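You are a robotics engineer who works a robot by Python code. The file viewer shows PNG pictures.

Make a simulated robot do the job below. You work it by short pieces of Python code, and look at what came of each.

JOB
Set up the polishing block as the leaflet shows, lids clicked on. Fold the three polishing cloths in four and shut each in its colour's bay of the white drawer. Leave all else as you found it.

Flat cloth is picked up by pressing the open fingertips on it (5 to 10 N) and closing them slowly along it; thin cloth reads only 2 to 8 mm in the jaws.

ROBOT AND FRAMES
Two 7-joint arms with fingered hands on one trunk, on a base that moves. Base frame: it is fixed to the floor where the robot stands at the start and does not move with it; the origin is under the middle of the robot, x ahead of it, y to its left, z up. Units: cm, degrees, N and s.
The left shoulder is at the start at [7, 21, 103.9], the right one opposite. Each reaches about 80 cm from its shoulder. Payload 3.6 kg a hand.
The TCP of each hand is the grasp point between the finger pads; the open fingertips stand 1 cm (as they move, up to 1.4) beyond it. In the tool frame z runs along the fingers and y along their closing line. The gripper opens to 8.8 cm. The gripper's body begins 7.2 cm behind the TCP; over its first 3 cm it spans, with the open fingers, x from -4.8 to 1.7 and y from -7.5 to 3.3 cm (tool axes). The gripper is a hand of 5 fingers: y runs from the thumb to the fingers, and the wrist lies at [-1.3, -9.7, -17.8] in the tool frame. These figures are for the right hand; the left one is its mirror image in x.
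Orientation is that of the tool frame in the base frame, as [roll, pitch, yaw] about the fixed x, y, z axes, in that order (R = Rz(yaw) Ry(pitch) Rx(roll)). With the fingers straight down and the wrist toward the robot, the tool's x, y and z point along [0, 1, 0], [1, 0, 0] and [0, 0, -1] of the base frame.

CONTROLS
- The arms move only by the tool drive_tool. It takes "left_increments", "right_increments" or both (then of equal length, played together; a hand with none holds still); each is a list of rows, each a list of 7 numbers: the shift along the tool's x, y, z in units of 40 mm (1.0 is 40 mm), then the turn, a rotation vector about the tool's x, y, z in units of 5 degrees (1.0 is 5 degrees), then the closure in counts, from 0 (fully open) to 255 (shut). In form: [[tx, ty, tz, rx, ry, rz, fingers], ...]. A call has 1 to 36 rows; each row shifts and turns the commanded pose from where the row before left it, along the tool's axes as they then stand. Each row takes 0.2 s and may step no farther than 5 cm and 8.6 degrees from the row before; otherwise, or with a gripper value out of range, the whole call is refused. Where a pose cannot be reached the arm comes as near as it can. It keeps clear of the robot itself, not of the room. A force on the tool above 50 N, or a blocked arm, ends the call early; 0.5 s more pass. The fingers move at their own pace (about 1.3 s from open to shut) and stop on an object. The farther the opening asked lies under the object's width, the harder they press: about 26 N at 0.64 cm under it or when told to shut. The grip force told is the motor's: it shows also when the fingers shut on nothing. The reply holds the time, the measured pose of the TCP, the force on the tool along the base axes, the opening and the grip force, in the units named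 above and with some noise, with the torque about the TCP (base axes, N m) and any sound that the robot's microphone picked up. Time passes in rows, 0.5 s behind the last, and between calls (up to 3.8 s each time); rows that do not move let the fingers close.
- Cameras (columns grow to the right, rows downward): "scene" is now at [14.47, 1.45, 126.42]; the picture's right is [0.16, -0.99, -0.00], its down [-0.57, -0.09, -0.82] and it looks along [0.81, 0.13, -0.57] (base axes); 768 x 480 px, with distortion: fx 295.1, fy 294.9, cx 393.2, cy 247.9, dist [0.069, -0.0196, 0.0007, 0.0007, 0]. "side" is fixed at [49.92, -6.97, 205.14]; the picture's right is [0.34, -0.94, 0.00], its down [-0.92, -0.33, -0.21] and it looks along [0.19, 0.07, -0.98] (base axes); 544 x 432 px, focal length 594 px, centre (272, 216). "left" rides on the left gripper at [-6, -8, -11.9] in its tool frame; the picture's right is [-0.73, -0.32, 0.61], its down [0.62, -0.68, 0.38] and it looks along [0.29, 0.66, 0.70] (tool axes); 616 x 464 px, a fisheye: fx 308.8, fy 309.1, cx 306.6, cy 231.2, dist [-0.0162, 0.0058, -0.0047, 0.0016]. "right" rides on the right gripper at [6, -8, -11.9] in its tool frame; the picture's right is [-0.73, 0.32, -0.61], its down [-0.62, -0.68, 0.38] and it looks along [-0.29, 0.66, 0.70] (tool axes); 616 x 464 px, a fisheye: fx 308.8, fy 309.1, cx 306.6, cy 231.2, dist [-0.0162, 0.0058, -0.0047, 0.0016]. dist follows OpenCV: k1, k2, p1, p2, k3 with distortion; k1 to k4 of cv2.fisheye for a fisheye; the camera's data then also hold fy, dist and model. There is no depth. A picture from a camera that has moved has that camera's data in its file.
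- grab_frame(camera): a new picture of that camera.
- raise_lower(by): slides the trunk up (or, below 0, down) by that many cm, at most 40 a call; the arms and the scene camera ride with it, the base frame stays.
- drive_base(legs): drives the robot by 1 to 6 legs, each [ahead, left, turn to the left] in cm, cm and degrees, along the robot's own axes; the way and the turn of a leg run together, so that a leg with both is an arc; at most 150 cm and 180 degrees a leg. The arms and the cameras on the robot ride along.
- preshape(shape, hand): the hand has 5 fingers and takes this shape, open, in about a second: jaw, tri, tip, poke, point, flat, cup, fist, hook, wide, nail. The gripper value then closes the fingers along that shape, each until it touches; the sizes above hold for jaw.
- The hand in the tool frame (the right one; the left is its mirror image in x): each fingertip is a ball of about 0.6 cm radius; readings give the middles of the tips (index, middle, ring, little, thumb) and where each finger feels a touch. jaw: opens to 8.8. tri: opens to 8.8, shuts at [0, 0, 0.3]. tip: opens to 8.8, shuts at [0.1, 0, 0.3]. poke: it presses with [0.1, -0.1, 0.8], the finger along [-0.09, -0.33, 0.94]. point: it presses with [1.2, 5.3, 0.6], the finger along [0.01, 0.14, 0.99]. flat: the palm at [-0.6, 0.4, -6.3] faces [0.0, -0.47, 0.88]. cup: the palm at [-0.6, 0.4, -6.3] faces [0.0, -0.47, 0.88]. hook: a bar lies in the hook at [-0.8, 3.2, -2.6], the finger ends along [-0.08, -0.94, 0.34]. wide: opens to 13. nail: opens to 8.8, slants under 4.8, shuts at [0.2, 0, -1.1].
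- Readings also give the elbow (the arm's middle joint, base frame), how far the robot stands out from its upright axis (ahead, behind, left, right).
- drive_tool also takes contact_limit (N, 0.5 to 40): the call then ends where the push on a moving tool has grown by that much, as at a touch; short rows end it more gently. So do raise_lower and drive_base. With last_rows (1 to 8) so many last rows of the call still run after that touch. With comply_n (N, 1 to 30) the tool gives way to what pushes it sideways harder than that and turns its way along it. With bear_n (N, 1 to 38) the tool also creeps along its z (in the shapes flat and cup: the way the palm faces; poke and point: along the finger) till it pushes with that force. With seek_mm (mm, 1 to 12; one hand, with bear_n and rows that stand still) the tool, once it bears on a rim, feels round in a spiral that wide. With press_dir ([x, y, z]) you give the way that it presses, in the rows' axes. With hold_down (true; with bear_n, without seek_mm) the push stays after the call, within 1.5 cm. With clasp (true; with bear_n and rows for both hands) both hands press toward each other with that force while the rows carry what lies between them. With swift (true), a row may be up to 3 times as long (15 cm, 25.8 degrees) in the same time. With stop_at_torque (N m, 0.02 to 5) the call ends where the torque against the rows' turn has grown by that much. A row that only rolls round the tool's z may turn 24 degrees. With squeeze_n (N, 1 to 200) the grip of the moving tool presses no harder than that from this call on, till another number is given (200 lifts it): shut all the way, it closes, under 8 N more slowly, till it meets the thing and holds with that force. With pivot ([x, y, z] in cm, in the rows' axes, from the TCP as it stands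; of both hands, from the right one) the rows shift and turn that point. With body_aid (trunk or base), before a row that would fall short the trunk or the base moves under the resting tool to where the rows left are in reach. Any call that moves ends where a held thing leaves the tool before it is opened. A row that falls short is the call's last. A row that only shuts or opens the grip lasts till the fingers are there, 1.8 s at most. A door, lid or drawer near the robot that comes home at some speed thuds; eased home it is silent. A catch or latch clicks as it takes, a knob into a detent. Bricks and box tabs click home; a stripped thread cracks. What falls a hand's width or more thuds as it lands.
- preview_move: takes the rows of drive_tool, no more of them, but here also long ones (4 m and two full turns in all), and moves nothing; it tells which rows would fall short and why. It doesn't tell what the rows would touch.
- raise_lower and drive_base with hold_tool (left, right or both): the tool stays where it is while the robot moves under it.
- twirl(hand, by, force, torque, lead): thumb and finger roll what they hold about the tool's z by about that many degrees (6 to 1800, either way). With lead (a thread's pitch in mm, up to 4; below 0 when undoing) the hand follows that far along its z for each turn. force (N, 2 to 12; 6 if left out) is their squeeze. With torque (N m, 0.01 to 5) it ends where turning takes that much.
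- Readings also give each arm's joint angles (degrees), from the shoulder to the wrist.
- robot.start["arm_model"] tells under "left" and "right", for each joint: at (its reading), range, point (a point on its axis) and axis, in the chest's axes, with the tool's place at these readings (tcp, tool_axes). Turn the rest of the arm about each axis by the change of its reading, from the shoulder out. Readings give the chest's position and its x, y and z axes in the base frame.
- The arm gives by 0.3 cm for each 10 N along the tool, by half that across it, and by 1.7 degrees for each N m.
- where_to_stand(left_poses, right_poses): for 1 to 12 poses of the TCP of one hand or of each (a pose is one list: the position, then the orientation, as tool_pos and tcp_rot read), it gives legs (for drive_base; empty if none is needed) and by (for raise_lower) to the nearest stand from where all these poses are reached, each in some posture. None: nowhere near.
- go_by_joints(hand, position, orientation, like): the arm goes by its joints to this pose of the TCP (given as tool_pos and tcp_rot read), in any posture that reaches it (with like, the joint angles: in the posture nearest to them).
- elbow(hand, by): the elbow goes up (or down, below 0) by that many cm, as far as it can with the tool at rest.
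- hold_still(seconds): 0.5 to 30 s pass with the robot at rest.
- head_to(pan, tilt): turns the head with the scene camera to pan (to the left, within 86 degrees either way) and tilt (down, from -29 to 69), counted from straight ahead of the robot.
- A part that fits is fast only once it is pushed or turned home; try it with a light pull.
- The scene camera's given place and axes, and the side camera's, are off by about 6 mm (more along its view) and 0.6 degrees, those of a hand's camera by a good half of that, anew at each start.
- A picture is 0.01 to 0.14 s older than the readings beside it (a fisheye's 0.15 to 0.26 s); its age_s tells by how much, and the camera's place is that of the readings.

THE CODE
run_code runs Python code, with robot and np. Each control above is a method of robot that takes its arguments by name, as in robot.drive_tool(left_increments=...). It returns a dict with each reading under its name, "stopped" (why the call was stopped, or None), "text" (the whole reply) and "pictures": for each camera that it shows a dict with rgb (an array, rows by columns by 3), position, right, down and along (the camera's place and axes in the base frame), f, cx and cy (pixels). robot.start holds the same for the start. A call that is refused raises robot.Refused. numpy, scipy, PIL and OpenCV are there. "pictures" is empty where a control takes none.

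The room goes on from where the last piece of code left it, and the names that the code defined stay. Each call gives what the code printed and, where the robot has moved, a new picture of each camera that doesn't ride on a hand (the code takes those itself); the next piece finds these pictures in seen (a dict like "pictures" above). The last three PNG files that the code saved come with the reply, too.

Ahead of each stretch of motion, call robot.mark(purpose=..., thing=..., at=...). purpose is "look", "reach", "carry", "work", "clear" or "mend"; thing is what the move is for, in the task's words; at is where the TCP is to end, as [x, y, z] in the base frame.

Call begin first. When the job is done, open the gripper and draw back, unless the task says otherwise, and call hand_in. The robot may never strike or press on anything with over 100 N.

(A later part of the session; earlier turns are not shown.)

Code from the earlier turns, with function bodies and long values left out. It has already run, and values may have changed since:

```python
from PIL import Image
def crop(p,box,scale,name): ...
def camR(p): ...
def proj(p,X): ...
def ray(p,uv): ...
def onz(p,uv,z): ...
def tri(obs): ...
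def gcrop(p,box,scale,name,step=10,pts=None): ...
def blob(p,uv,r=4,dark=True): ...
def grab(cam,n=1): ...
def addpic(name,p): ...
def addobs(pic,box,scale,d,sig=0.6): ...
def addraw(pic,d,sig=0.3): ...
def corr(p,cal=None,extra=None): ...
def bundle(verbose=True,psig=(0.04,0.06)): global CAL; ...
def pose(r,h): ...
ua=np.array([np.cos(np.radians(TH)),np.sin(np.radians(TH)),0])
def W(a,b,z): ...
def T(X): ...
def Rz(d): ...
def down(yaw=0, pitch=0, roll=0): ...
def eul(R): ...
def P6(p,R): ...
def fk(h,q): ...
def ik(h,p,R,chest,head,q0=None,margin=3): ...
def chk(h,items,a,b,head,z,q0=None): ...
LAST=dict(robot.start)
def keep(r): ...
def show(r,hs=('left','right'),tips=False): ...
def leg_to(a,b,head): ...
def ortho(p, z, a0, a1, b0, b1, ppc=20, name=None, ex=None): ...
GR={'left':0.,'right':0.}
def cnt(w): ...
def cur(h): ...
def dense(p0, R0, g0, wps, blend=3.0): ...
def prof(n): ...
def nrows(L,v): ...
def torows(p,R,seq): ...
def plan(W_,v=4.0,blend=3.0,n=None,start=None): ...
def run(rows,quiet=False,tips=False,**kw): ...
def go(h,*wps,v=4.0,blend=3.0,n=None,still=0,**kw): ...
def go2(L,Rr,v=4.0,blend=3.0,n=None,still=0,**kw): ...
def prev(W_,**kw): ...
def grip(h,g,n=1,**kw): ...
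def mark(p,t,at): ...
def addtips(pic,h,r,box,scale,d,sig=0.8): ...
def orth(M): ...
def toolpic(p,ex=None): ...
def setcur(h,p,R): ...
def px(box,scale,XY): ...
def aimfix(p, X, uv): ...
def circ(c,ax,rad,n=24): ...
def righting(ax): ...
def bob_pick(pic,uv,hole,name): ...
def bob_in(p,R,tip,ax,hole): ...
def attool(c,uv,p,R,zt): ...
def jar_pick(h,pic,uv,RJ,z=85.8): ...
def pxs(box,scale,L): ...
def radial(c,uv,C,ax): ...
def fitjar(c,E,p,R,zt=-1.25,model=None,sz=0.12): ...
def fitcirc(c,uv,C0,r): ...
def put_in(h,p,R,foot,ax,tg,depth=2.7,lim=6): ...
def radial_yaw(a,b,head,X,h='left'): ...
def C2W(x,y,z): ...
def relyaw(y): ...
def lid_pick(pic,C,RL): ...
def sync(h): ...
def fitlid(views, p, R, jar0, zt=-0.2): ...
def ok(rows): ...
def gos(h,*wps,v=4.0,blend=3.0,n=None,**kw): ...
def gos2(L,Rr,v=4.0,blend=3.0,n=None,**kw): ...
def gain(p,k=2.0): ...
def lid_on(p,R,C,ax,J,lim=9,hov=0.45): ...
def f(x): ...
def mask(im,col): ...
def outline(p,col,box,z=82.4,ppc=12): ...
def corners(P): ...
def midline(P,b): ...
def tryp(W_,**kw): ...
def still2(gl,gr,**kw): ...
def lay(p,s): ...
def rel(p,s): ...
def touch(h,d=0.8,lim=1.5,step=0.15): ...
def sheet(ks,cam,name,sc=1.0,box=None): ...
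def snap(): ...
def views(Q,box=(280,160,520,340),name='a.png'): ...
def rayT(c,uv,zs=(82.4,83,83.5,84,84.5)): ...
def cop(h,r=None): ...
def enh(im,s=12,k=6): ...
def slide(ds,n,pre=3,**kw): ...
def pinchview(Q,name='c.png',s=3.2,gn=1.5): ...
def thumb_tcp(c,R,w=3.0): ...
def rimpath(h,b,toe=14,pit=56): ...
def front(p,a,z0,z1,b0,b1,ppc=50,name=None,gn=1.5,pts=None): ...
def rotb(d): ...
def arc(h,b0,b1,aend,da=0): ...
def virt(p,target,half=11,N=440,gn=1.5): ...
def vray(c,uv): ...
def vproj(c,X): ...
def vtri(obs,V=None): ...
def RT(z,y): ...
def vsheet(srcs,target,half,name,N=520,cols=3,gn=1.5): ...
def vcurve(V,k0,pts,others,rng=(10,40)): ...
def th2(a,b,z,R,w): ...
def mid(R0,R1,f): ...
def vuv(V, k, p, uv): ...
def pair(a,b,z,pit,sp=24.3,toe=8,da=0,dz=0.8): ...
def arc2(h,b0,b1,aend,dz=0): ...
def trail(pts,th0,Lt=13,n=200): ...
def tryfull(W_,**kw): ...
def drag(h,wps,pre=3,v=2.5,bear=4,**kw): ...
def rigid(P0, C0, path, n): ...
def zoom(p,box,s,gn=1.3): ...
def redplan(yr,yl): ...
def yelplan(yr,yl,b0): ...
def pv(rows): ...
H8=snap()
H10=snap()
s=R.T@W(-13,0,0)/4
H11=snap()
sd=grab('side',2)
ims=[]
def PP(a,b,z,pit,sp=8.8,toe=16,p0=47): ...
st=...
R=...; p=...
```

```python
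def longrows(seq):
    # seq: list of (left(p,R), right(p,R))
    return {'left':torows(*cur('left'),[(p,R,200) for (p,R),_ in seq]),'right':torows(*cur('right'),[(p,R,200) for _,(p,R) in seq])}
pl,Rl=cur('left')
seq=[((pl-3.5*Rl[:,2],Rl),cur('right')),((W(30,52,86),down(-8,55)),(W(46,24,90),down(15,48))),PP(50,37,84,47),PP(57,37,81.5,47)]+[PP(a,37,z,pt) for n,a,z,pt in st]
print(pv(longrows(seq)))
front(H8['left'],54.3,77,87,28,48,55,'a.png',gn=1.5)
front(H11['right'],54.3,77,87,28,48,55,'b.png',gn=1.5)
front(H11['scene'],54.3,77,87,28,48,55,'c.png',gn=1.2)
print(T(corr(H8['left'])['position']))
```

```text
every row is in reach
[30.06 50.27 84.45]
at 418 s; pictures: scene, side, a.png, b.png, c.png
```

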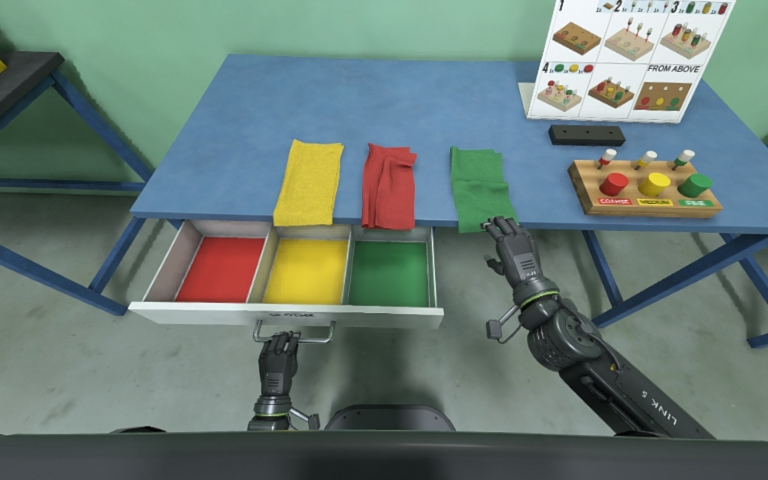

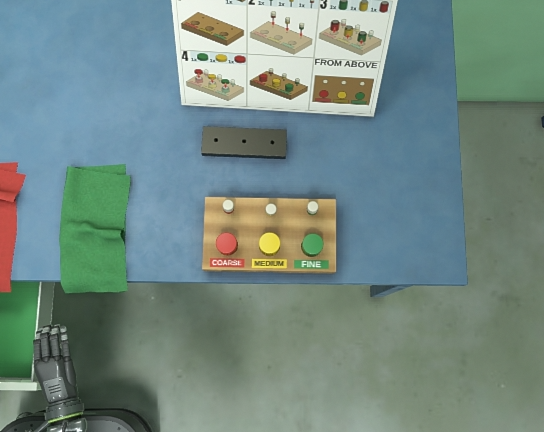

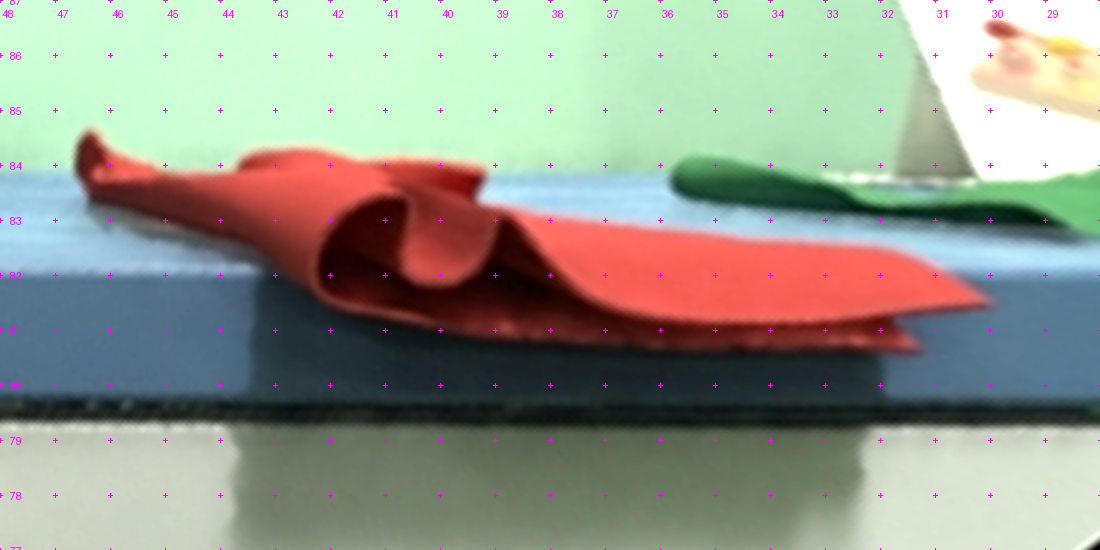

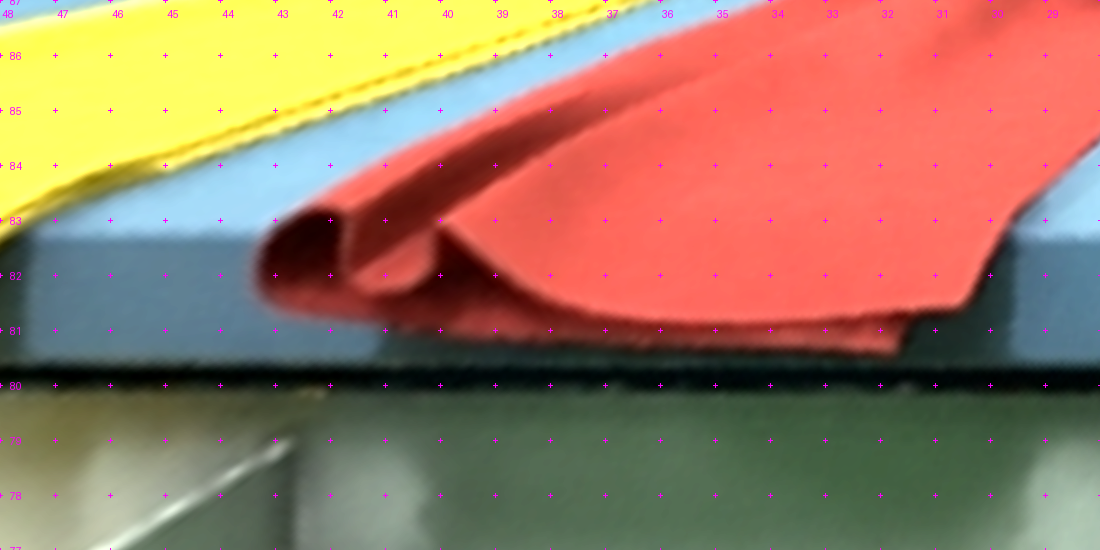

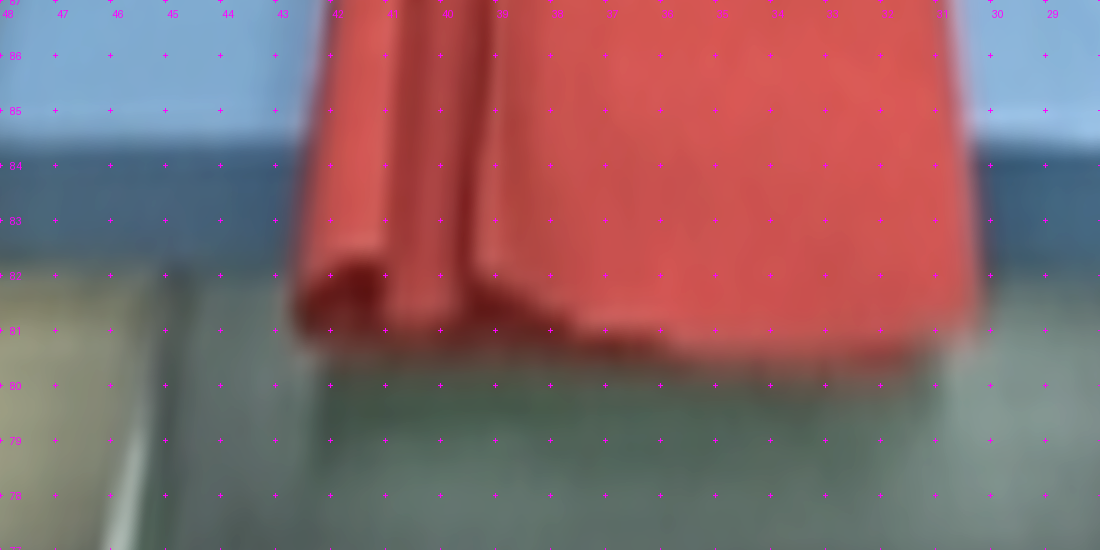

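```python
RL0,RR0=down(-17,47),down(16,47)
pl,Rl=cur('left'); pr,Rr=cur('right')
mark('clear','white drawer',pl-4.5*Rl[:,2])
wl=[(pl-4.5*Rl[:,2],Rl,cnt(4)),(W(29,53,85),down(-8,54),cnt(5)),(W(44,45,86),down(-17,48),cnt(6.4)),(th2(52.6,40.7,79.8,RL0,6.4),RL0,cnt(6.4))]
wr=[(W(46,24,89),down(15,49),cnt(6)),(W(50,31,85),RR0,cnt(6)),(th2(52.6,33.4,79.3,RR0,6),RR0,cnt(6))]
GR['left']=cnt(3.5)
rows=plan({'left':wl,'right':wr},v=4.0,blend=3.0); ok(rows)
rows={'left':[[0.]*6+[cnt(3.5)]]+rows['left'],'right':[[0.]*6+[GR['right']]]+rows['right']}
mark('reach','red polishing cloth',wl[-1][0])
r=run(rows,tips=True)
H12=snap(); views(H12,(280,170,500,350),'a.png')
front(H12['left'],54.2,77,87,28,48,55,'b.png',gn=1.5); front(H12['right'],54.2,77,87,28,48,55,'c.png',gn=1.5)
def tipsT(h):
    p,R=cur(h); return T(p+np.array(LAST[h+'_fingertips'])@R.T).round(2)
for h in ('left','right'): print(tipsT(h))
```

```text
t 422.9 stopped None
  left T [54.75 40.23 82.97] rot [-46.9  -7.2  15.5] F [-0.23 -0.35  0.1 ] M [ 0.01 -0.   -0.02] w 6.18 gf 0.0 q [-4.5, -1.7, -15.0, 100.9, 11.3, -13.1, -13.7]
   tips [[-0.53, 3.82, 0.31], [0.99, 3.86, 0.31], [2.25, 3.79, -0.06], [3.49, 3.87, -1.21], [0.04, -3.86, 0.19]]
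  right T [54.71 34.12 82.16] rot [-46.6   6.7 -15. ] F [0.   0.32 0.  ] M [-0.02 -0.03  0.  ] w 6.17 gf 0.1 q [5.1, 11.7, -38.0, 97.3, -54.6, -25.7, 67.6]
   tips [[0.41, 3.52, 0.42], [-0.84, 3.59, 0.32], [-2.3, 3.71, 0.15], [-3.66, 3.74, -1.13], [0.06, -3.64, 0.33]]
  > left joints allow a turn about the tool's z of: [120.0, 0.0]
  > right joints allow a turn about the tool's z of: [30.0, -130.0]
[[57.3  38.93 85.57]
 [57.76 40.38 85.59]
 [57.82 41.68 85.78]
 [57.42 43.1  86.61]
 [52.38 40.96 80.  ]]
[[57.2  35.25 84.44]
 [57.52 34.04 84.56]
 [57.88 32.63 84.76]
 [57.38 31.06 85.65]
 [52.53 33.57 79.28]]
at 423 s; pictures: scene, side, a.png, b.png, c.png
```

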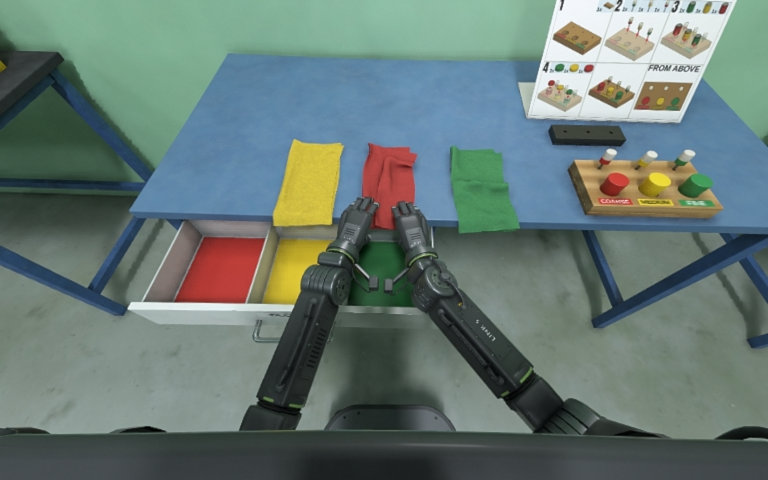

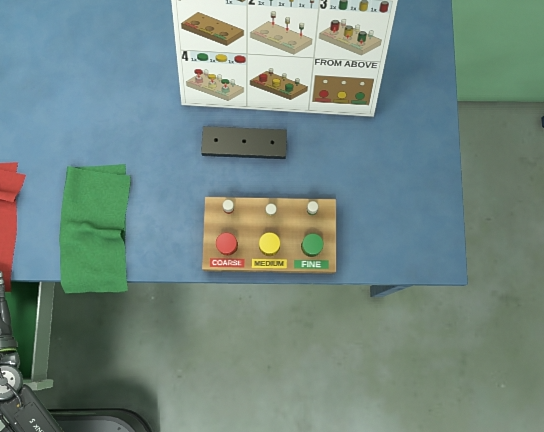

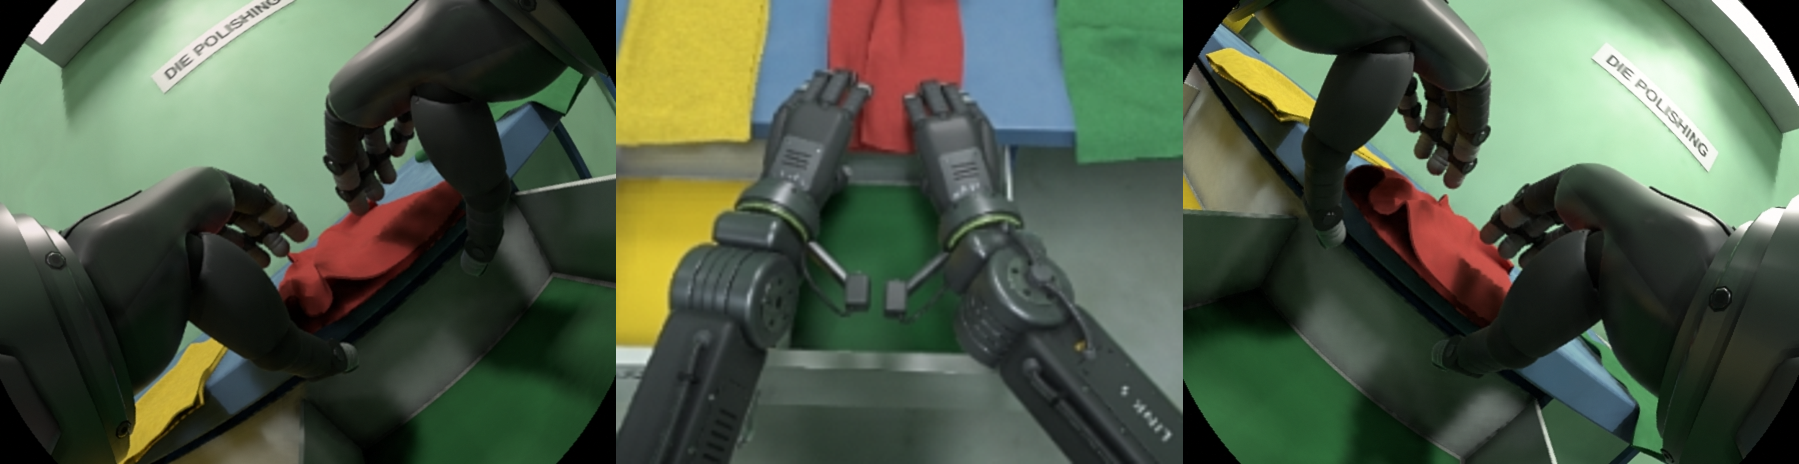

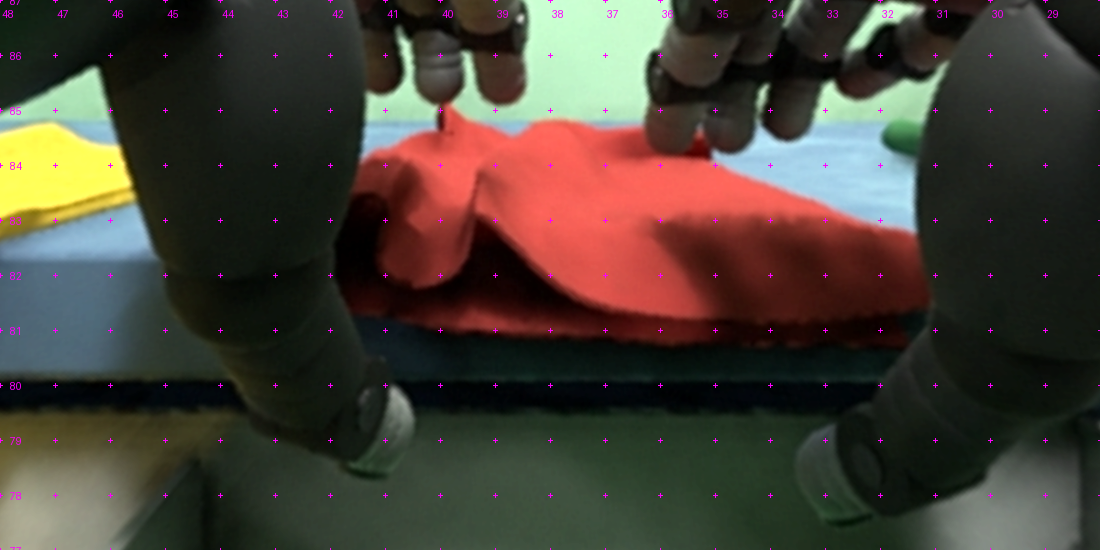

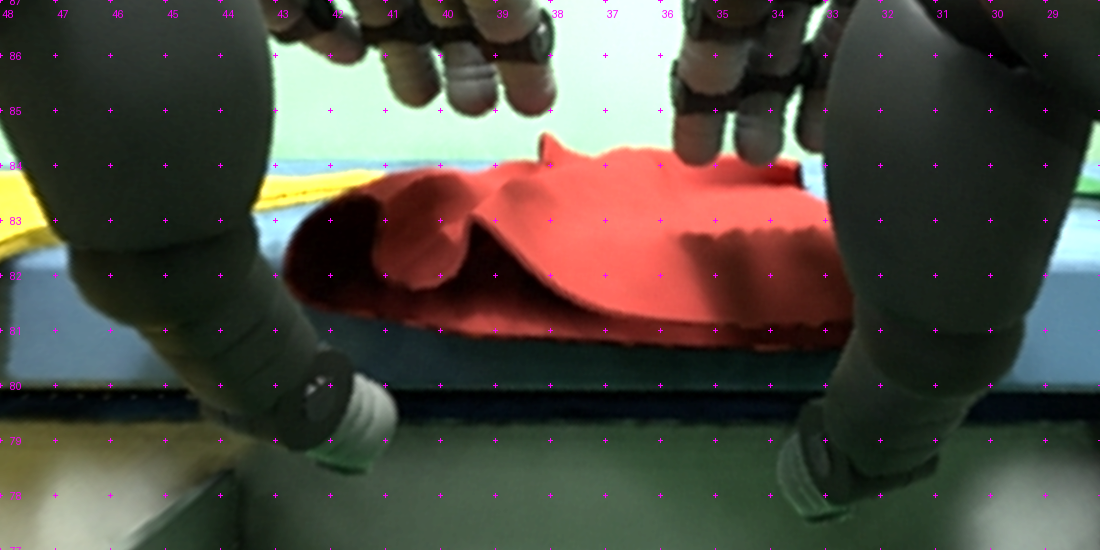

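```python
def rimrows(spec):
    # spec: {h:(R,[(thumb a,b,z,w),...])}; grip lags the arm by nothing, arm poses from the thumb path
    rows={}
    for h,(R,pts) in spec.items():
        seq=[(th2(a,b,z,R,w),R,cnt(wc)) for a,b,z,w,wc in pts]
        rows[h]=torows(*cur(h),seq)
    return rows
def rimspec(b0,b1,z0,w0,w1,zend,a1=55.15):
    pts=[(53.2,b0,z0+0.1,w0,w0),(54.3,b0,z0,w0,w0),(a1,b0,z0,w0,w0)]
    ws=np.linspace(w0,w1,8)[1:]; zs=z0+(zend-z0)*np.array([0.2,0.4,0.57,0.7,0.82,0.92,1.0]); bs=np.linspace(b0,b1,8)[1:]
    prev=w0
    for w,z,b in zip(ws,zs,bs):
        pts.append((a1,b,z,w,(w+prev)/2)); prev=w
    pts.append((a1,b1,zend,w1,w1))
    return pts
rows=rimrows({'left':(RL0,rimspec(41.3,41.3,79.4,6.3,1.3,81.6)),'right':(RR0,rimspec(33.3,33.4,78.9,6.1,0.0,82.15))})
ok(rows)
mark('reach','red polishing cloth',W(55.4,33.5,82.8))
r=run(rows,tips=True)
H13=snap(); views(H13,(280,170,500,350),'a.png')
front(H13['left'],54.4,77,87,28,48,55,'b.png',gn=1.7); front(H13['right'],54.4,77,87,28,48,55,'c.png',gn=1.7)
for h in ('left','right'): print(tipsT(h))
```

```text
t 425.9 stopped None
  left T [55.96 41.02 82.68] rot [-46.2  -7.2  16.2] F [0.25 0.12 0.1 ] M [-0.   -0.01 -0.01] w 1.09 gf 8.8 q [-1.9, 0.4, -15.2, 98.7, 12.8, -13.4, -12.8]
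   tips [[-0.63, 1.12, 0.28], [0.92, 0.88, 0.15], [2.3, 0.88, -0.02], [3.49, 0.9, -1.04], [-0.12, -0.04, -0.2]]
  right T [55.3  33.46 82.87] rot [-46.9   6.3 -15.3] F [0.64 0.63 3.4 ] M [-0.03 -0.04  0.04] w 0.0 gf 22.7 q [6.2, 12.6, -37.7, 97.8, -52.2, -25.7, 65.9]
   tips [[0.53, 0.54, 0.41], [-0.93, 0.53, 0.53], [-2.29, -0.02, 0.14], [-3.6, 0.02, -0.94], [0.01, -0.78, 0.4]]
  > left joints allow a turn about the tool's z of: [120.0, -10.0]
  > right joints allow a turn about the tool's z of: [30.0, -130.0]
[[56.71 40.13 83.3 ]
 [56.92 41.69 83.21]
 [57.21 43.04 83.33]
 [56.86 44.4  84.04]
 [55.76 40.95 82.79]]
[[55.8  34.15 82.98]
 [56.28 32.77 82.9 ]
 [56.02 31.28 82.77]
 [55.65 29.81 83.54]
 [55.07 33.4  82.03]]
at 427 s; pictures: scene, side, a.png, b.png, c.png
```

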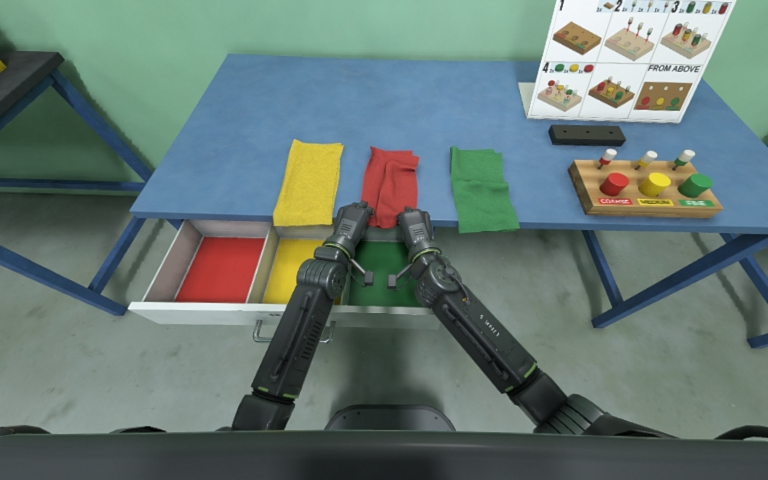

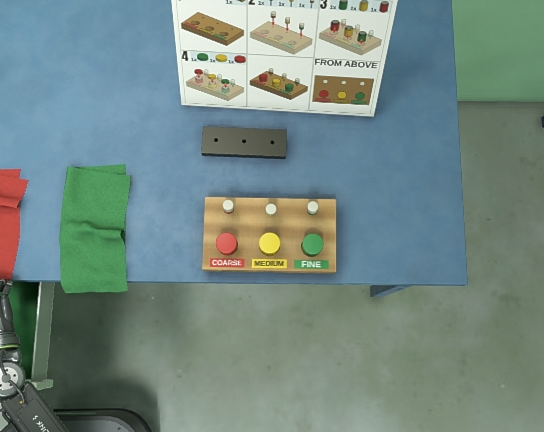

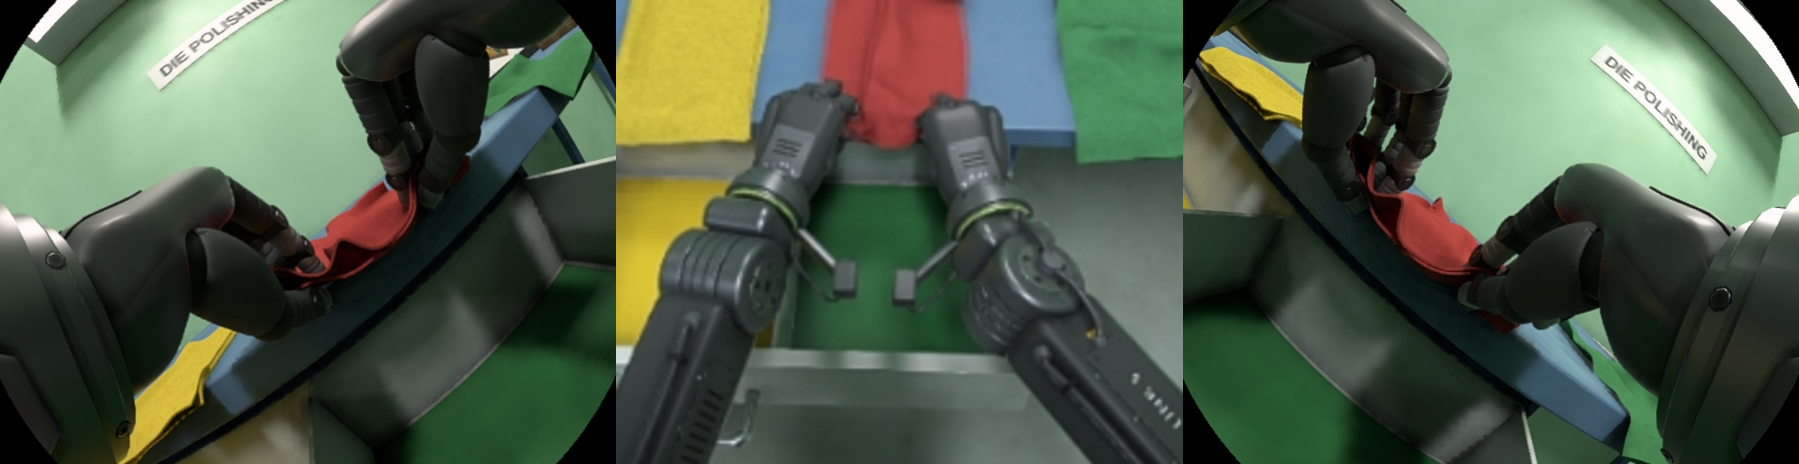

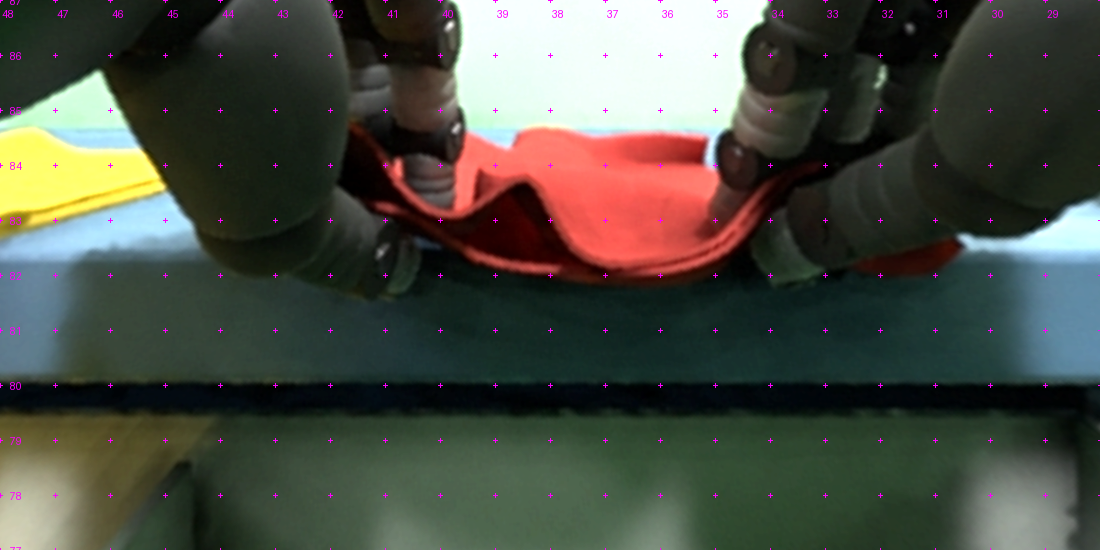

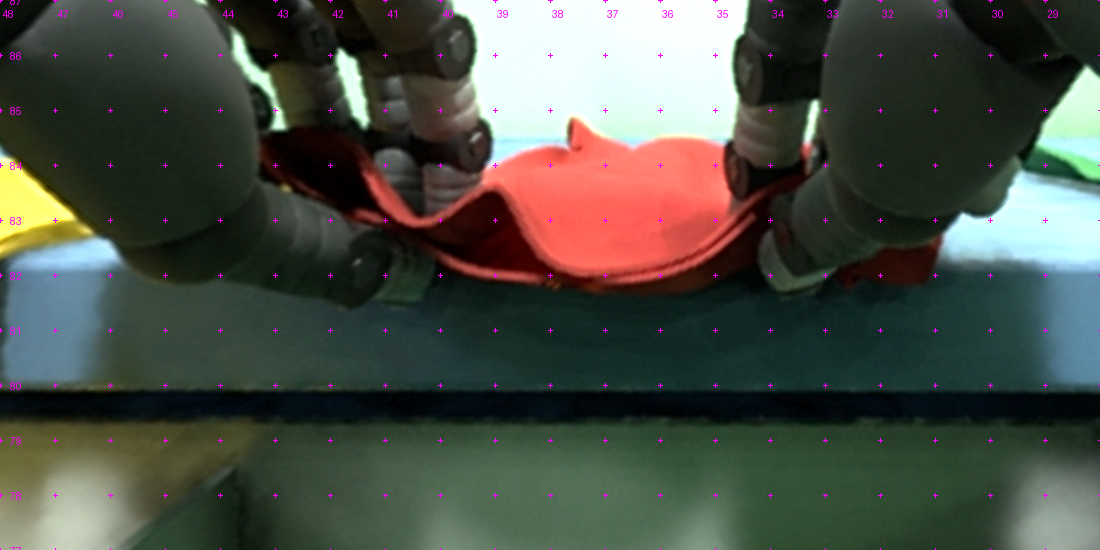

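```python
def PQ(a,b,z,pit,sp=8.2,da=0,dz=0,toe=(17,16),p0=47):
    Q=rotb(p0-pit)
    return (W(a+da/2,b+sp/2,z+dz/2),Q@down(-toe[0],p0)),(W(a-da/2,b-sp/2,z-dz/2),Q@down(toe[1],p0))
def pgo(pts,v=3.0,blend=4,g=255,n=None,pre=0,**kw):
    L=[(*x[0],g) for x in pts]; Rr=[(*x[1],g) for x in pts]
    rows=plan({'left':L,'right':Rr},v,blend,n); ok(rows)
    if pre: rows={h:[[0.]*6+[g]]*pre+rows[h] for h in rows}
    return run(rows,**kw)
mark('carry','red polishing cloth',W(53,33,110))
GR['left']=255
r=pgo([PQ(55.2,37.2,86,47,7.9,0.4,-0.4),PQ(54.3,37.2,98,45,8.2,0,-0.6),PQ(54.6,37.2,108.5,42,8.2,0,-0.6),PQ(52.5,37.2,110,42,8.2,0,-0.6)],v=3.0,pre=1,tips=True)
H14=snap(); views(H14,(280,60,500,330),'a.png')
front(H14['scene'],53.5,76,114,24,50,24,'b.png',gn=1.2)
```

```text
t 430.3 stopped None
  left T [ 52.51  41.33 109.76] rot [-42.   -7.3  15.6] F [-0.5  -2.05  0.1 ] M [-0.04  0.01 -0.05] w 0.15 gf 26.1 q [27.9, 13.4, -26.0, 135.5, 3.8, -76.3, 22.7]
   tips [[-0.51, 0.86, 0.5], [0.86, 0.67, 0.25], [2.27, 0.12, 0.0], [3.68, 0.33, -1.03], [0.09, -0.12, 0.03]]
  right T [ 52.76  33.25 110.4 ] rot [-41.6   7.2 -14.9] F [ 0.4   1.77 -0.2 ] M [ 0.   -0.02 -0.02] w 0.0 gf 25.9 q [32.2, 8.1, -33.2, 132.4, -5.3, -80.8, 26.9]
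   tips [[0.67, 0.64, 0.39], [-1.13, 0.15, 0.32], [-2.3, -0.15, 0.04], [-3.54, 0.06, -1.07], [0.14, -0.28, 0.28]]
  > left joints allow a turn about the tool's z of: [310.0, -10.0]
  > right joints allow a turn about the tool's z of: [0.0, -270.0]
at 431 s; pictures: scene, side, a.png, b.png
```

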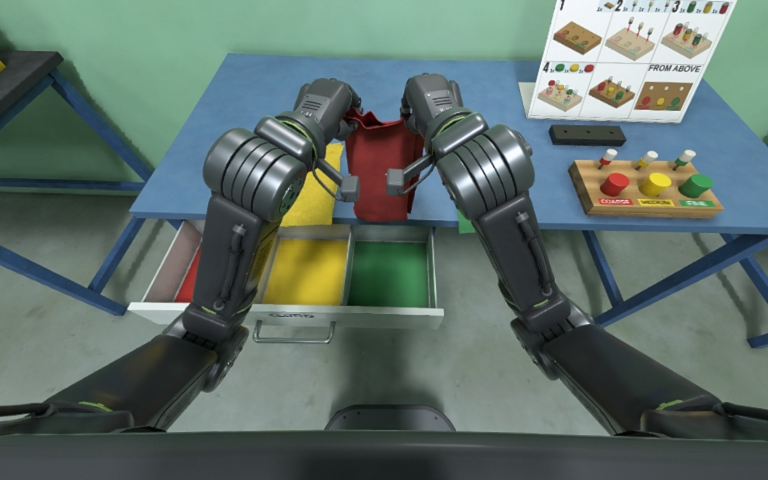

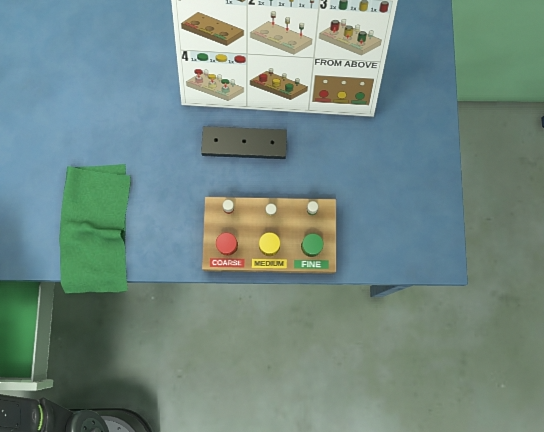

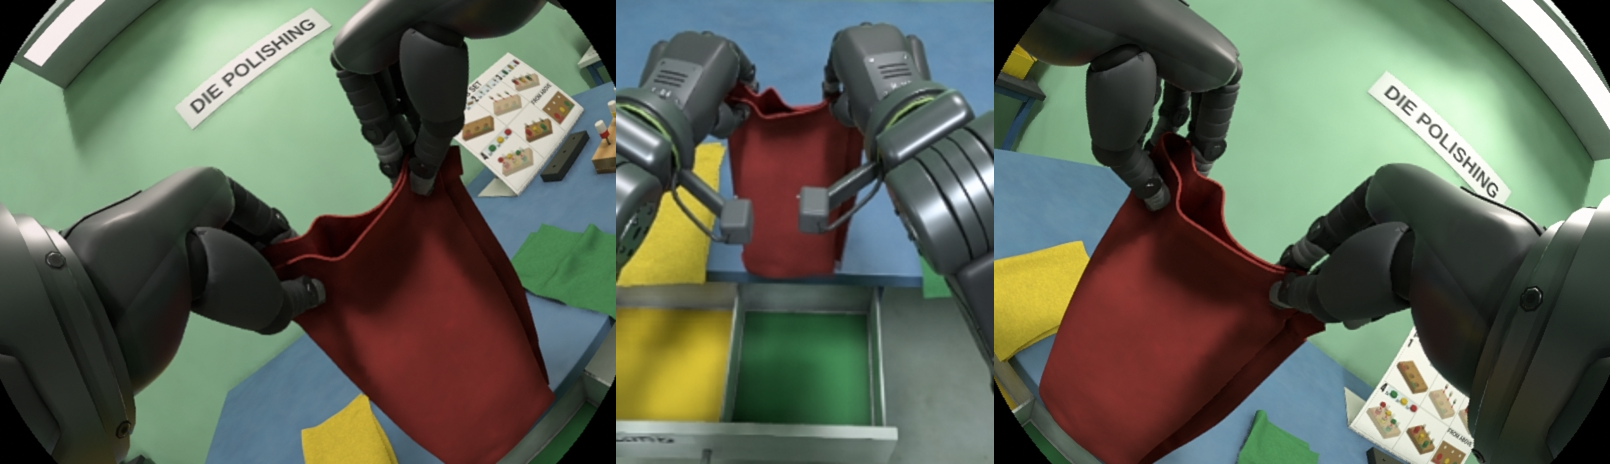

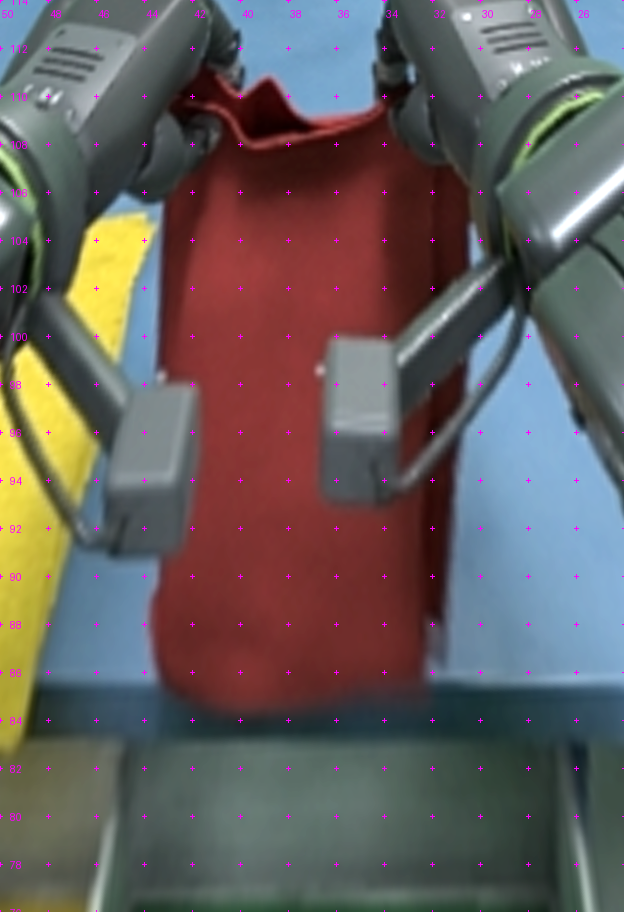

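```python
H15=snap()
ims=[front(H15[c],53.5,78,114,26,48,22,gn=1.6) for c in ('left','scene','right')]
Image.fromarray(np.hstack(ims)).save('a.png')
for c in H15: print(T(corr(H15[c])['position']))
```

```text
[ 13.36  34.77 136.95]
[ 37.36  39.65 113.14]
[ 37.93  34.94 114.07]
at 431 s; pictures: a.png
```

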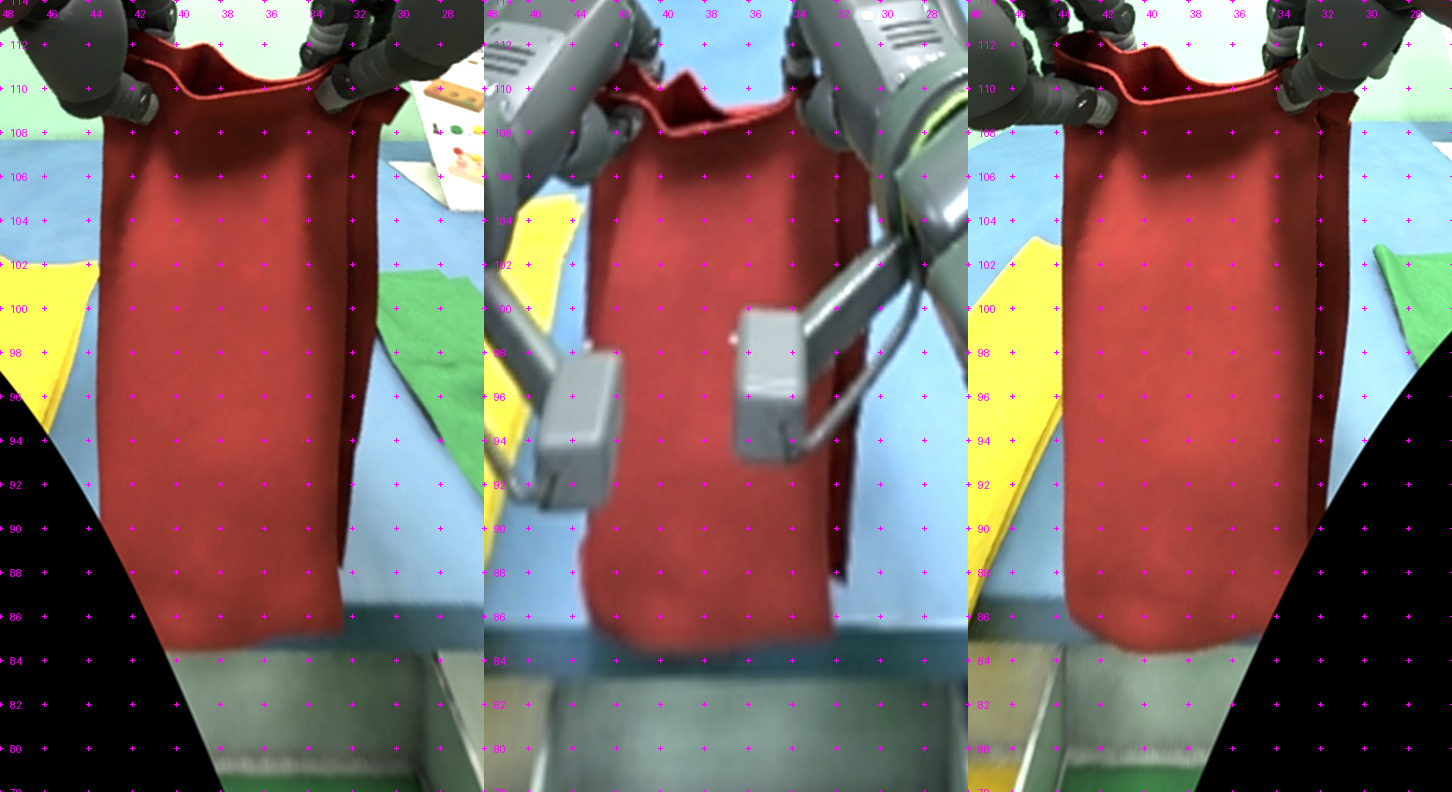

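```python
lg=leg_to(-1.0,73.3,1.2); print(lg)
mark('carry','red polishing cloth',W(51.2,72,110))
r=keep(robot.drive_base(legs=[lg])); show(r)
print(T(LAST['chest position']),LAST['robot x, y, heading'])
H16=snap(); views(H16,(280,60,500,340),'a.png')
ortho(H16['scene'],70.75,32,68,44,92,20,'b.png'); ortho(H16['scene'],77.5,32,68,44,92,20,'c.png')
```

```text
[-0.5558146133111446, 38.533740972374275, 0.0]
t 434.4 stopped None
  left T [ 51.1   80.92 109.57] rot [-42.   -7.2  15.3] F [-0.4  -1.45  0.7 ] M [ 0.03 -0.   -0.01] w 0.15 gf 26.0 q [27.9, 13.4, -25.9, 135.5, 3.8, -76.3, 22.7]
  right T [ 51.47  72.82 110.32] rot [-41.7   7.2 -15. ] F [-0.05  1.39 -0.5 ] M [-0.02  0.01  0.02] w 0.0 gf 25.9 q [32.2, 8.1, -33.3, 132.4, -5.5, -80.8, 27.0]
[ -0.45  73.95 118.16] [-24.93, 69.53, 20.1]
at 436 s; pictures: scene, side, a.png, b.png, c.png
```

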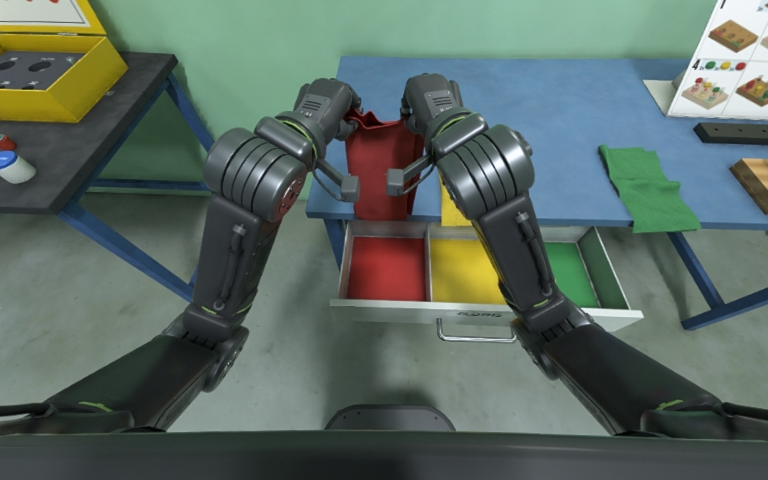

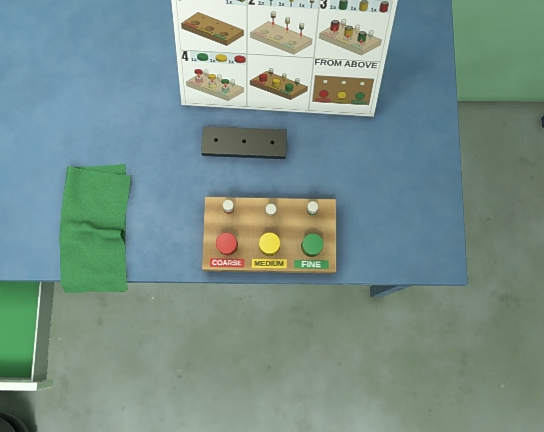

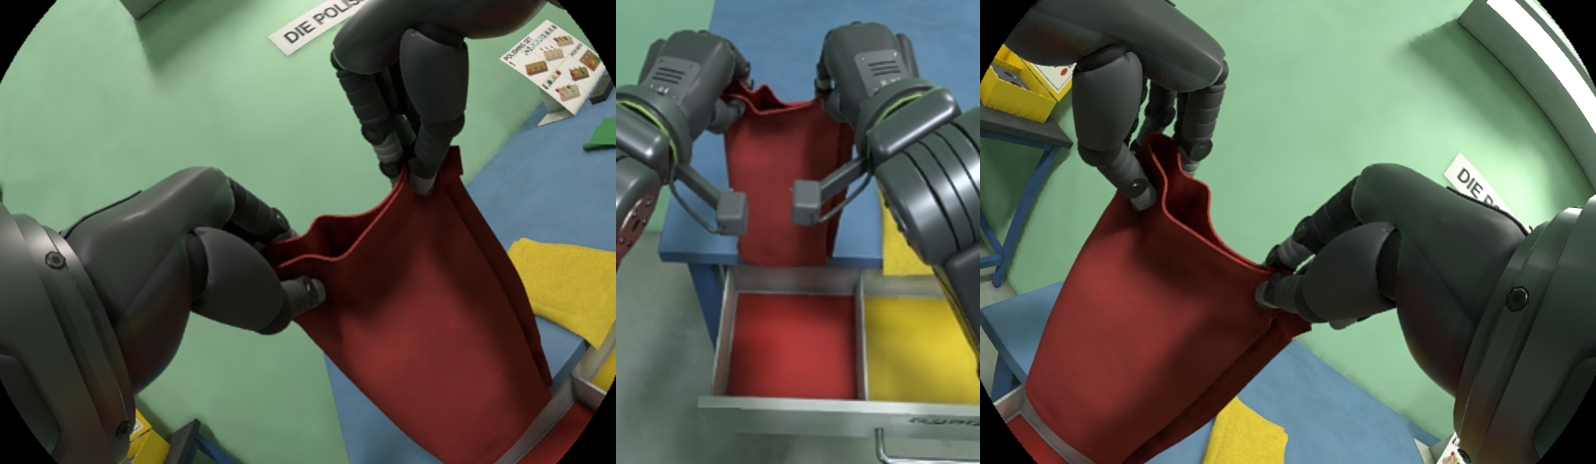

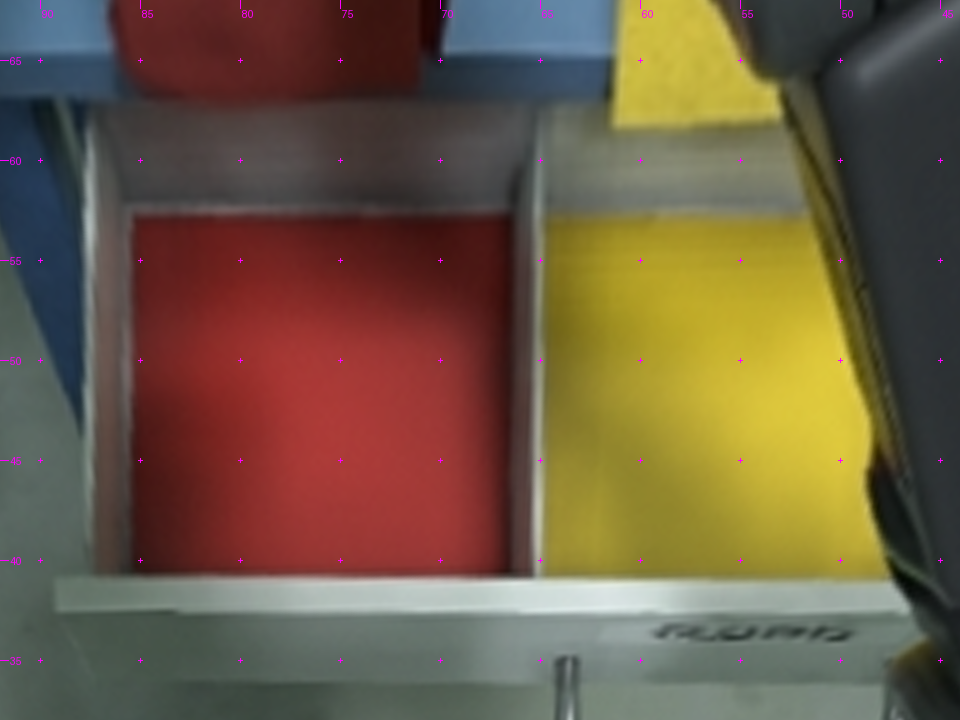

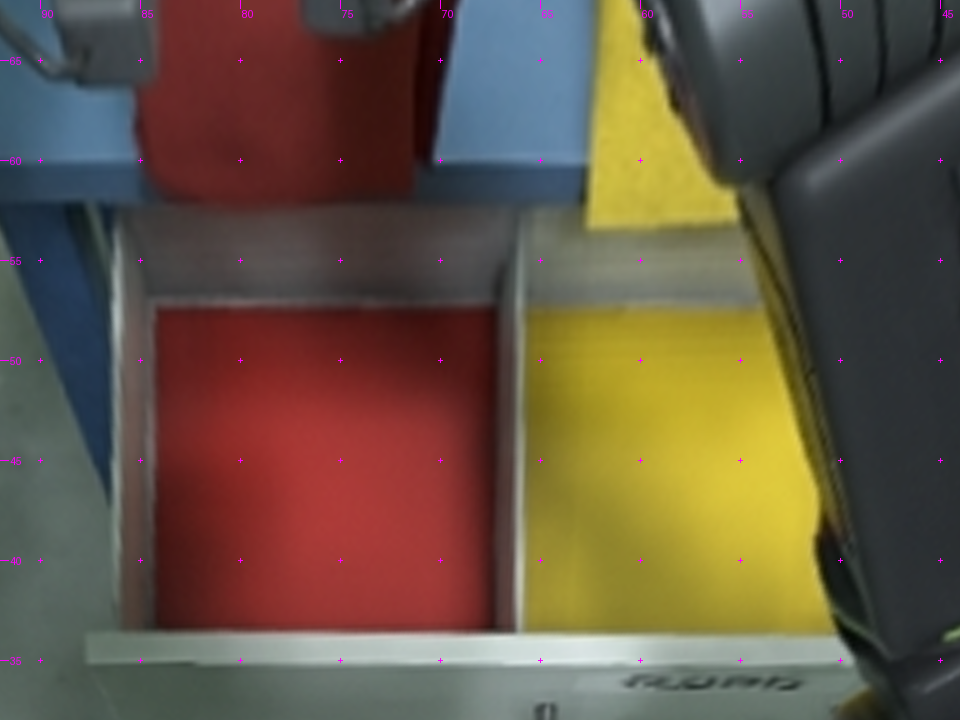

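```python
B=75.8
mark('work','red polishing cloth',W(43.5,B-4.1,91))
r=pgo([PQ(50.9,B,104,42,8.1,0,-0.7),PQ(50.9,B,96.9,42,8.1,0,-0.7),PQ(47.5,B,94.3,42,8.1,0.1,-0.7),PQ(43.5,B,90.8,42,8.1,0.2,-0.6)],v=2.0,blend=1.5)
H17=snap(); views(H17,(300,170,480,340),'a.png')
Image.fromarray(np.hstack([zoom(H17['left'],(280,200,616,464),2.6,1.8),zoom(H17['right'],(0,200,336,464),2.6,1.8)])).save('b.png')
```

```text
t 439.6 stopped None
  left T [43.63 79.71 90.53] rot [-41.5  -7.4  15.8] F [-0.12 -1.86 -0.2 ] M [0.02 0.   0.02] w 0.15 gf 26.3 q [-10.6, 16.9, -30.1, 131.5, -20.1, -38.8, 29.0]
  right T [43.23 71.63 91.09] rot [-41.7   7.3 -14.9] F [-1.22  0.74 -0.2 ] M [0.02 0.   0.  ] w 0.0 gf 26.3 q [-5.5, 19.4, -39.7, 131.5, -33.4, -46.9, 43.0]
  > left joints allow a turn about the tool's z of: [280.0, -20.0]
  > right joints allow a turn about the tool's z of: [30.0, -280.0]
at 441 s; pictures: scene, side, a.png, b.png
```

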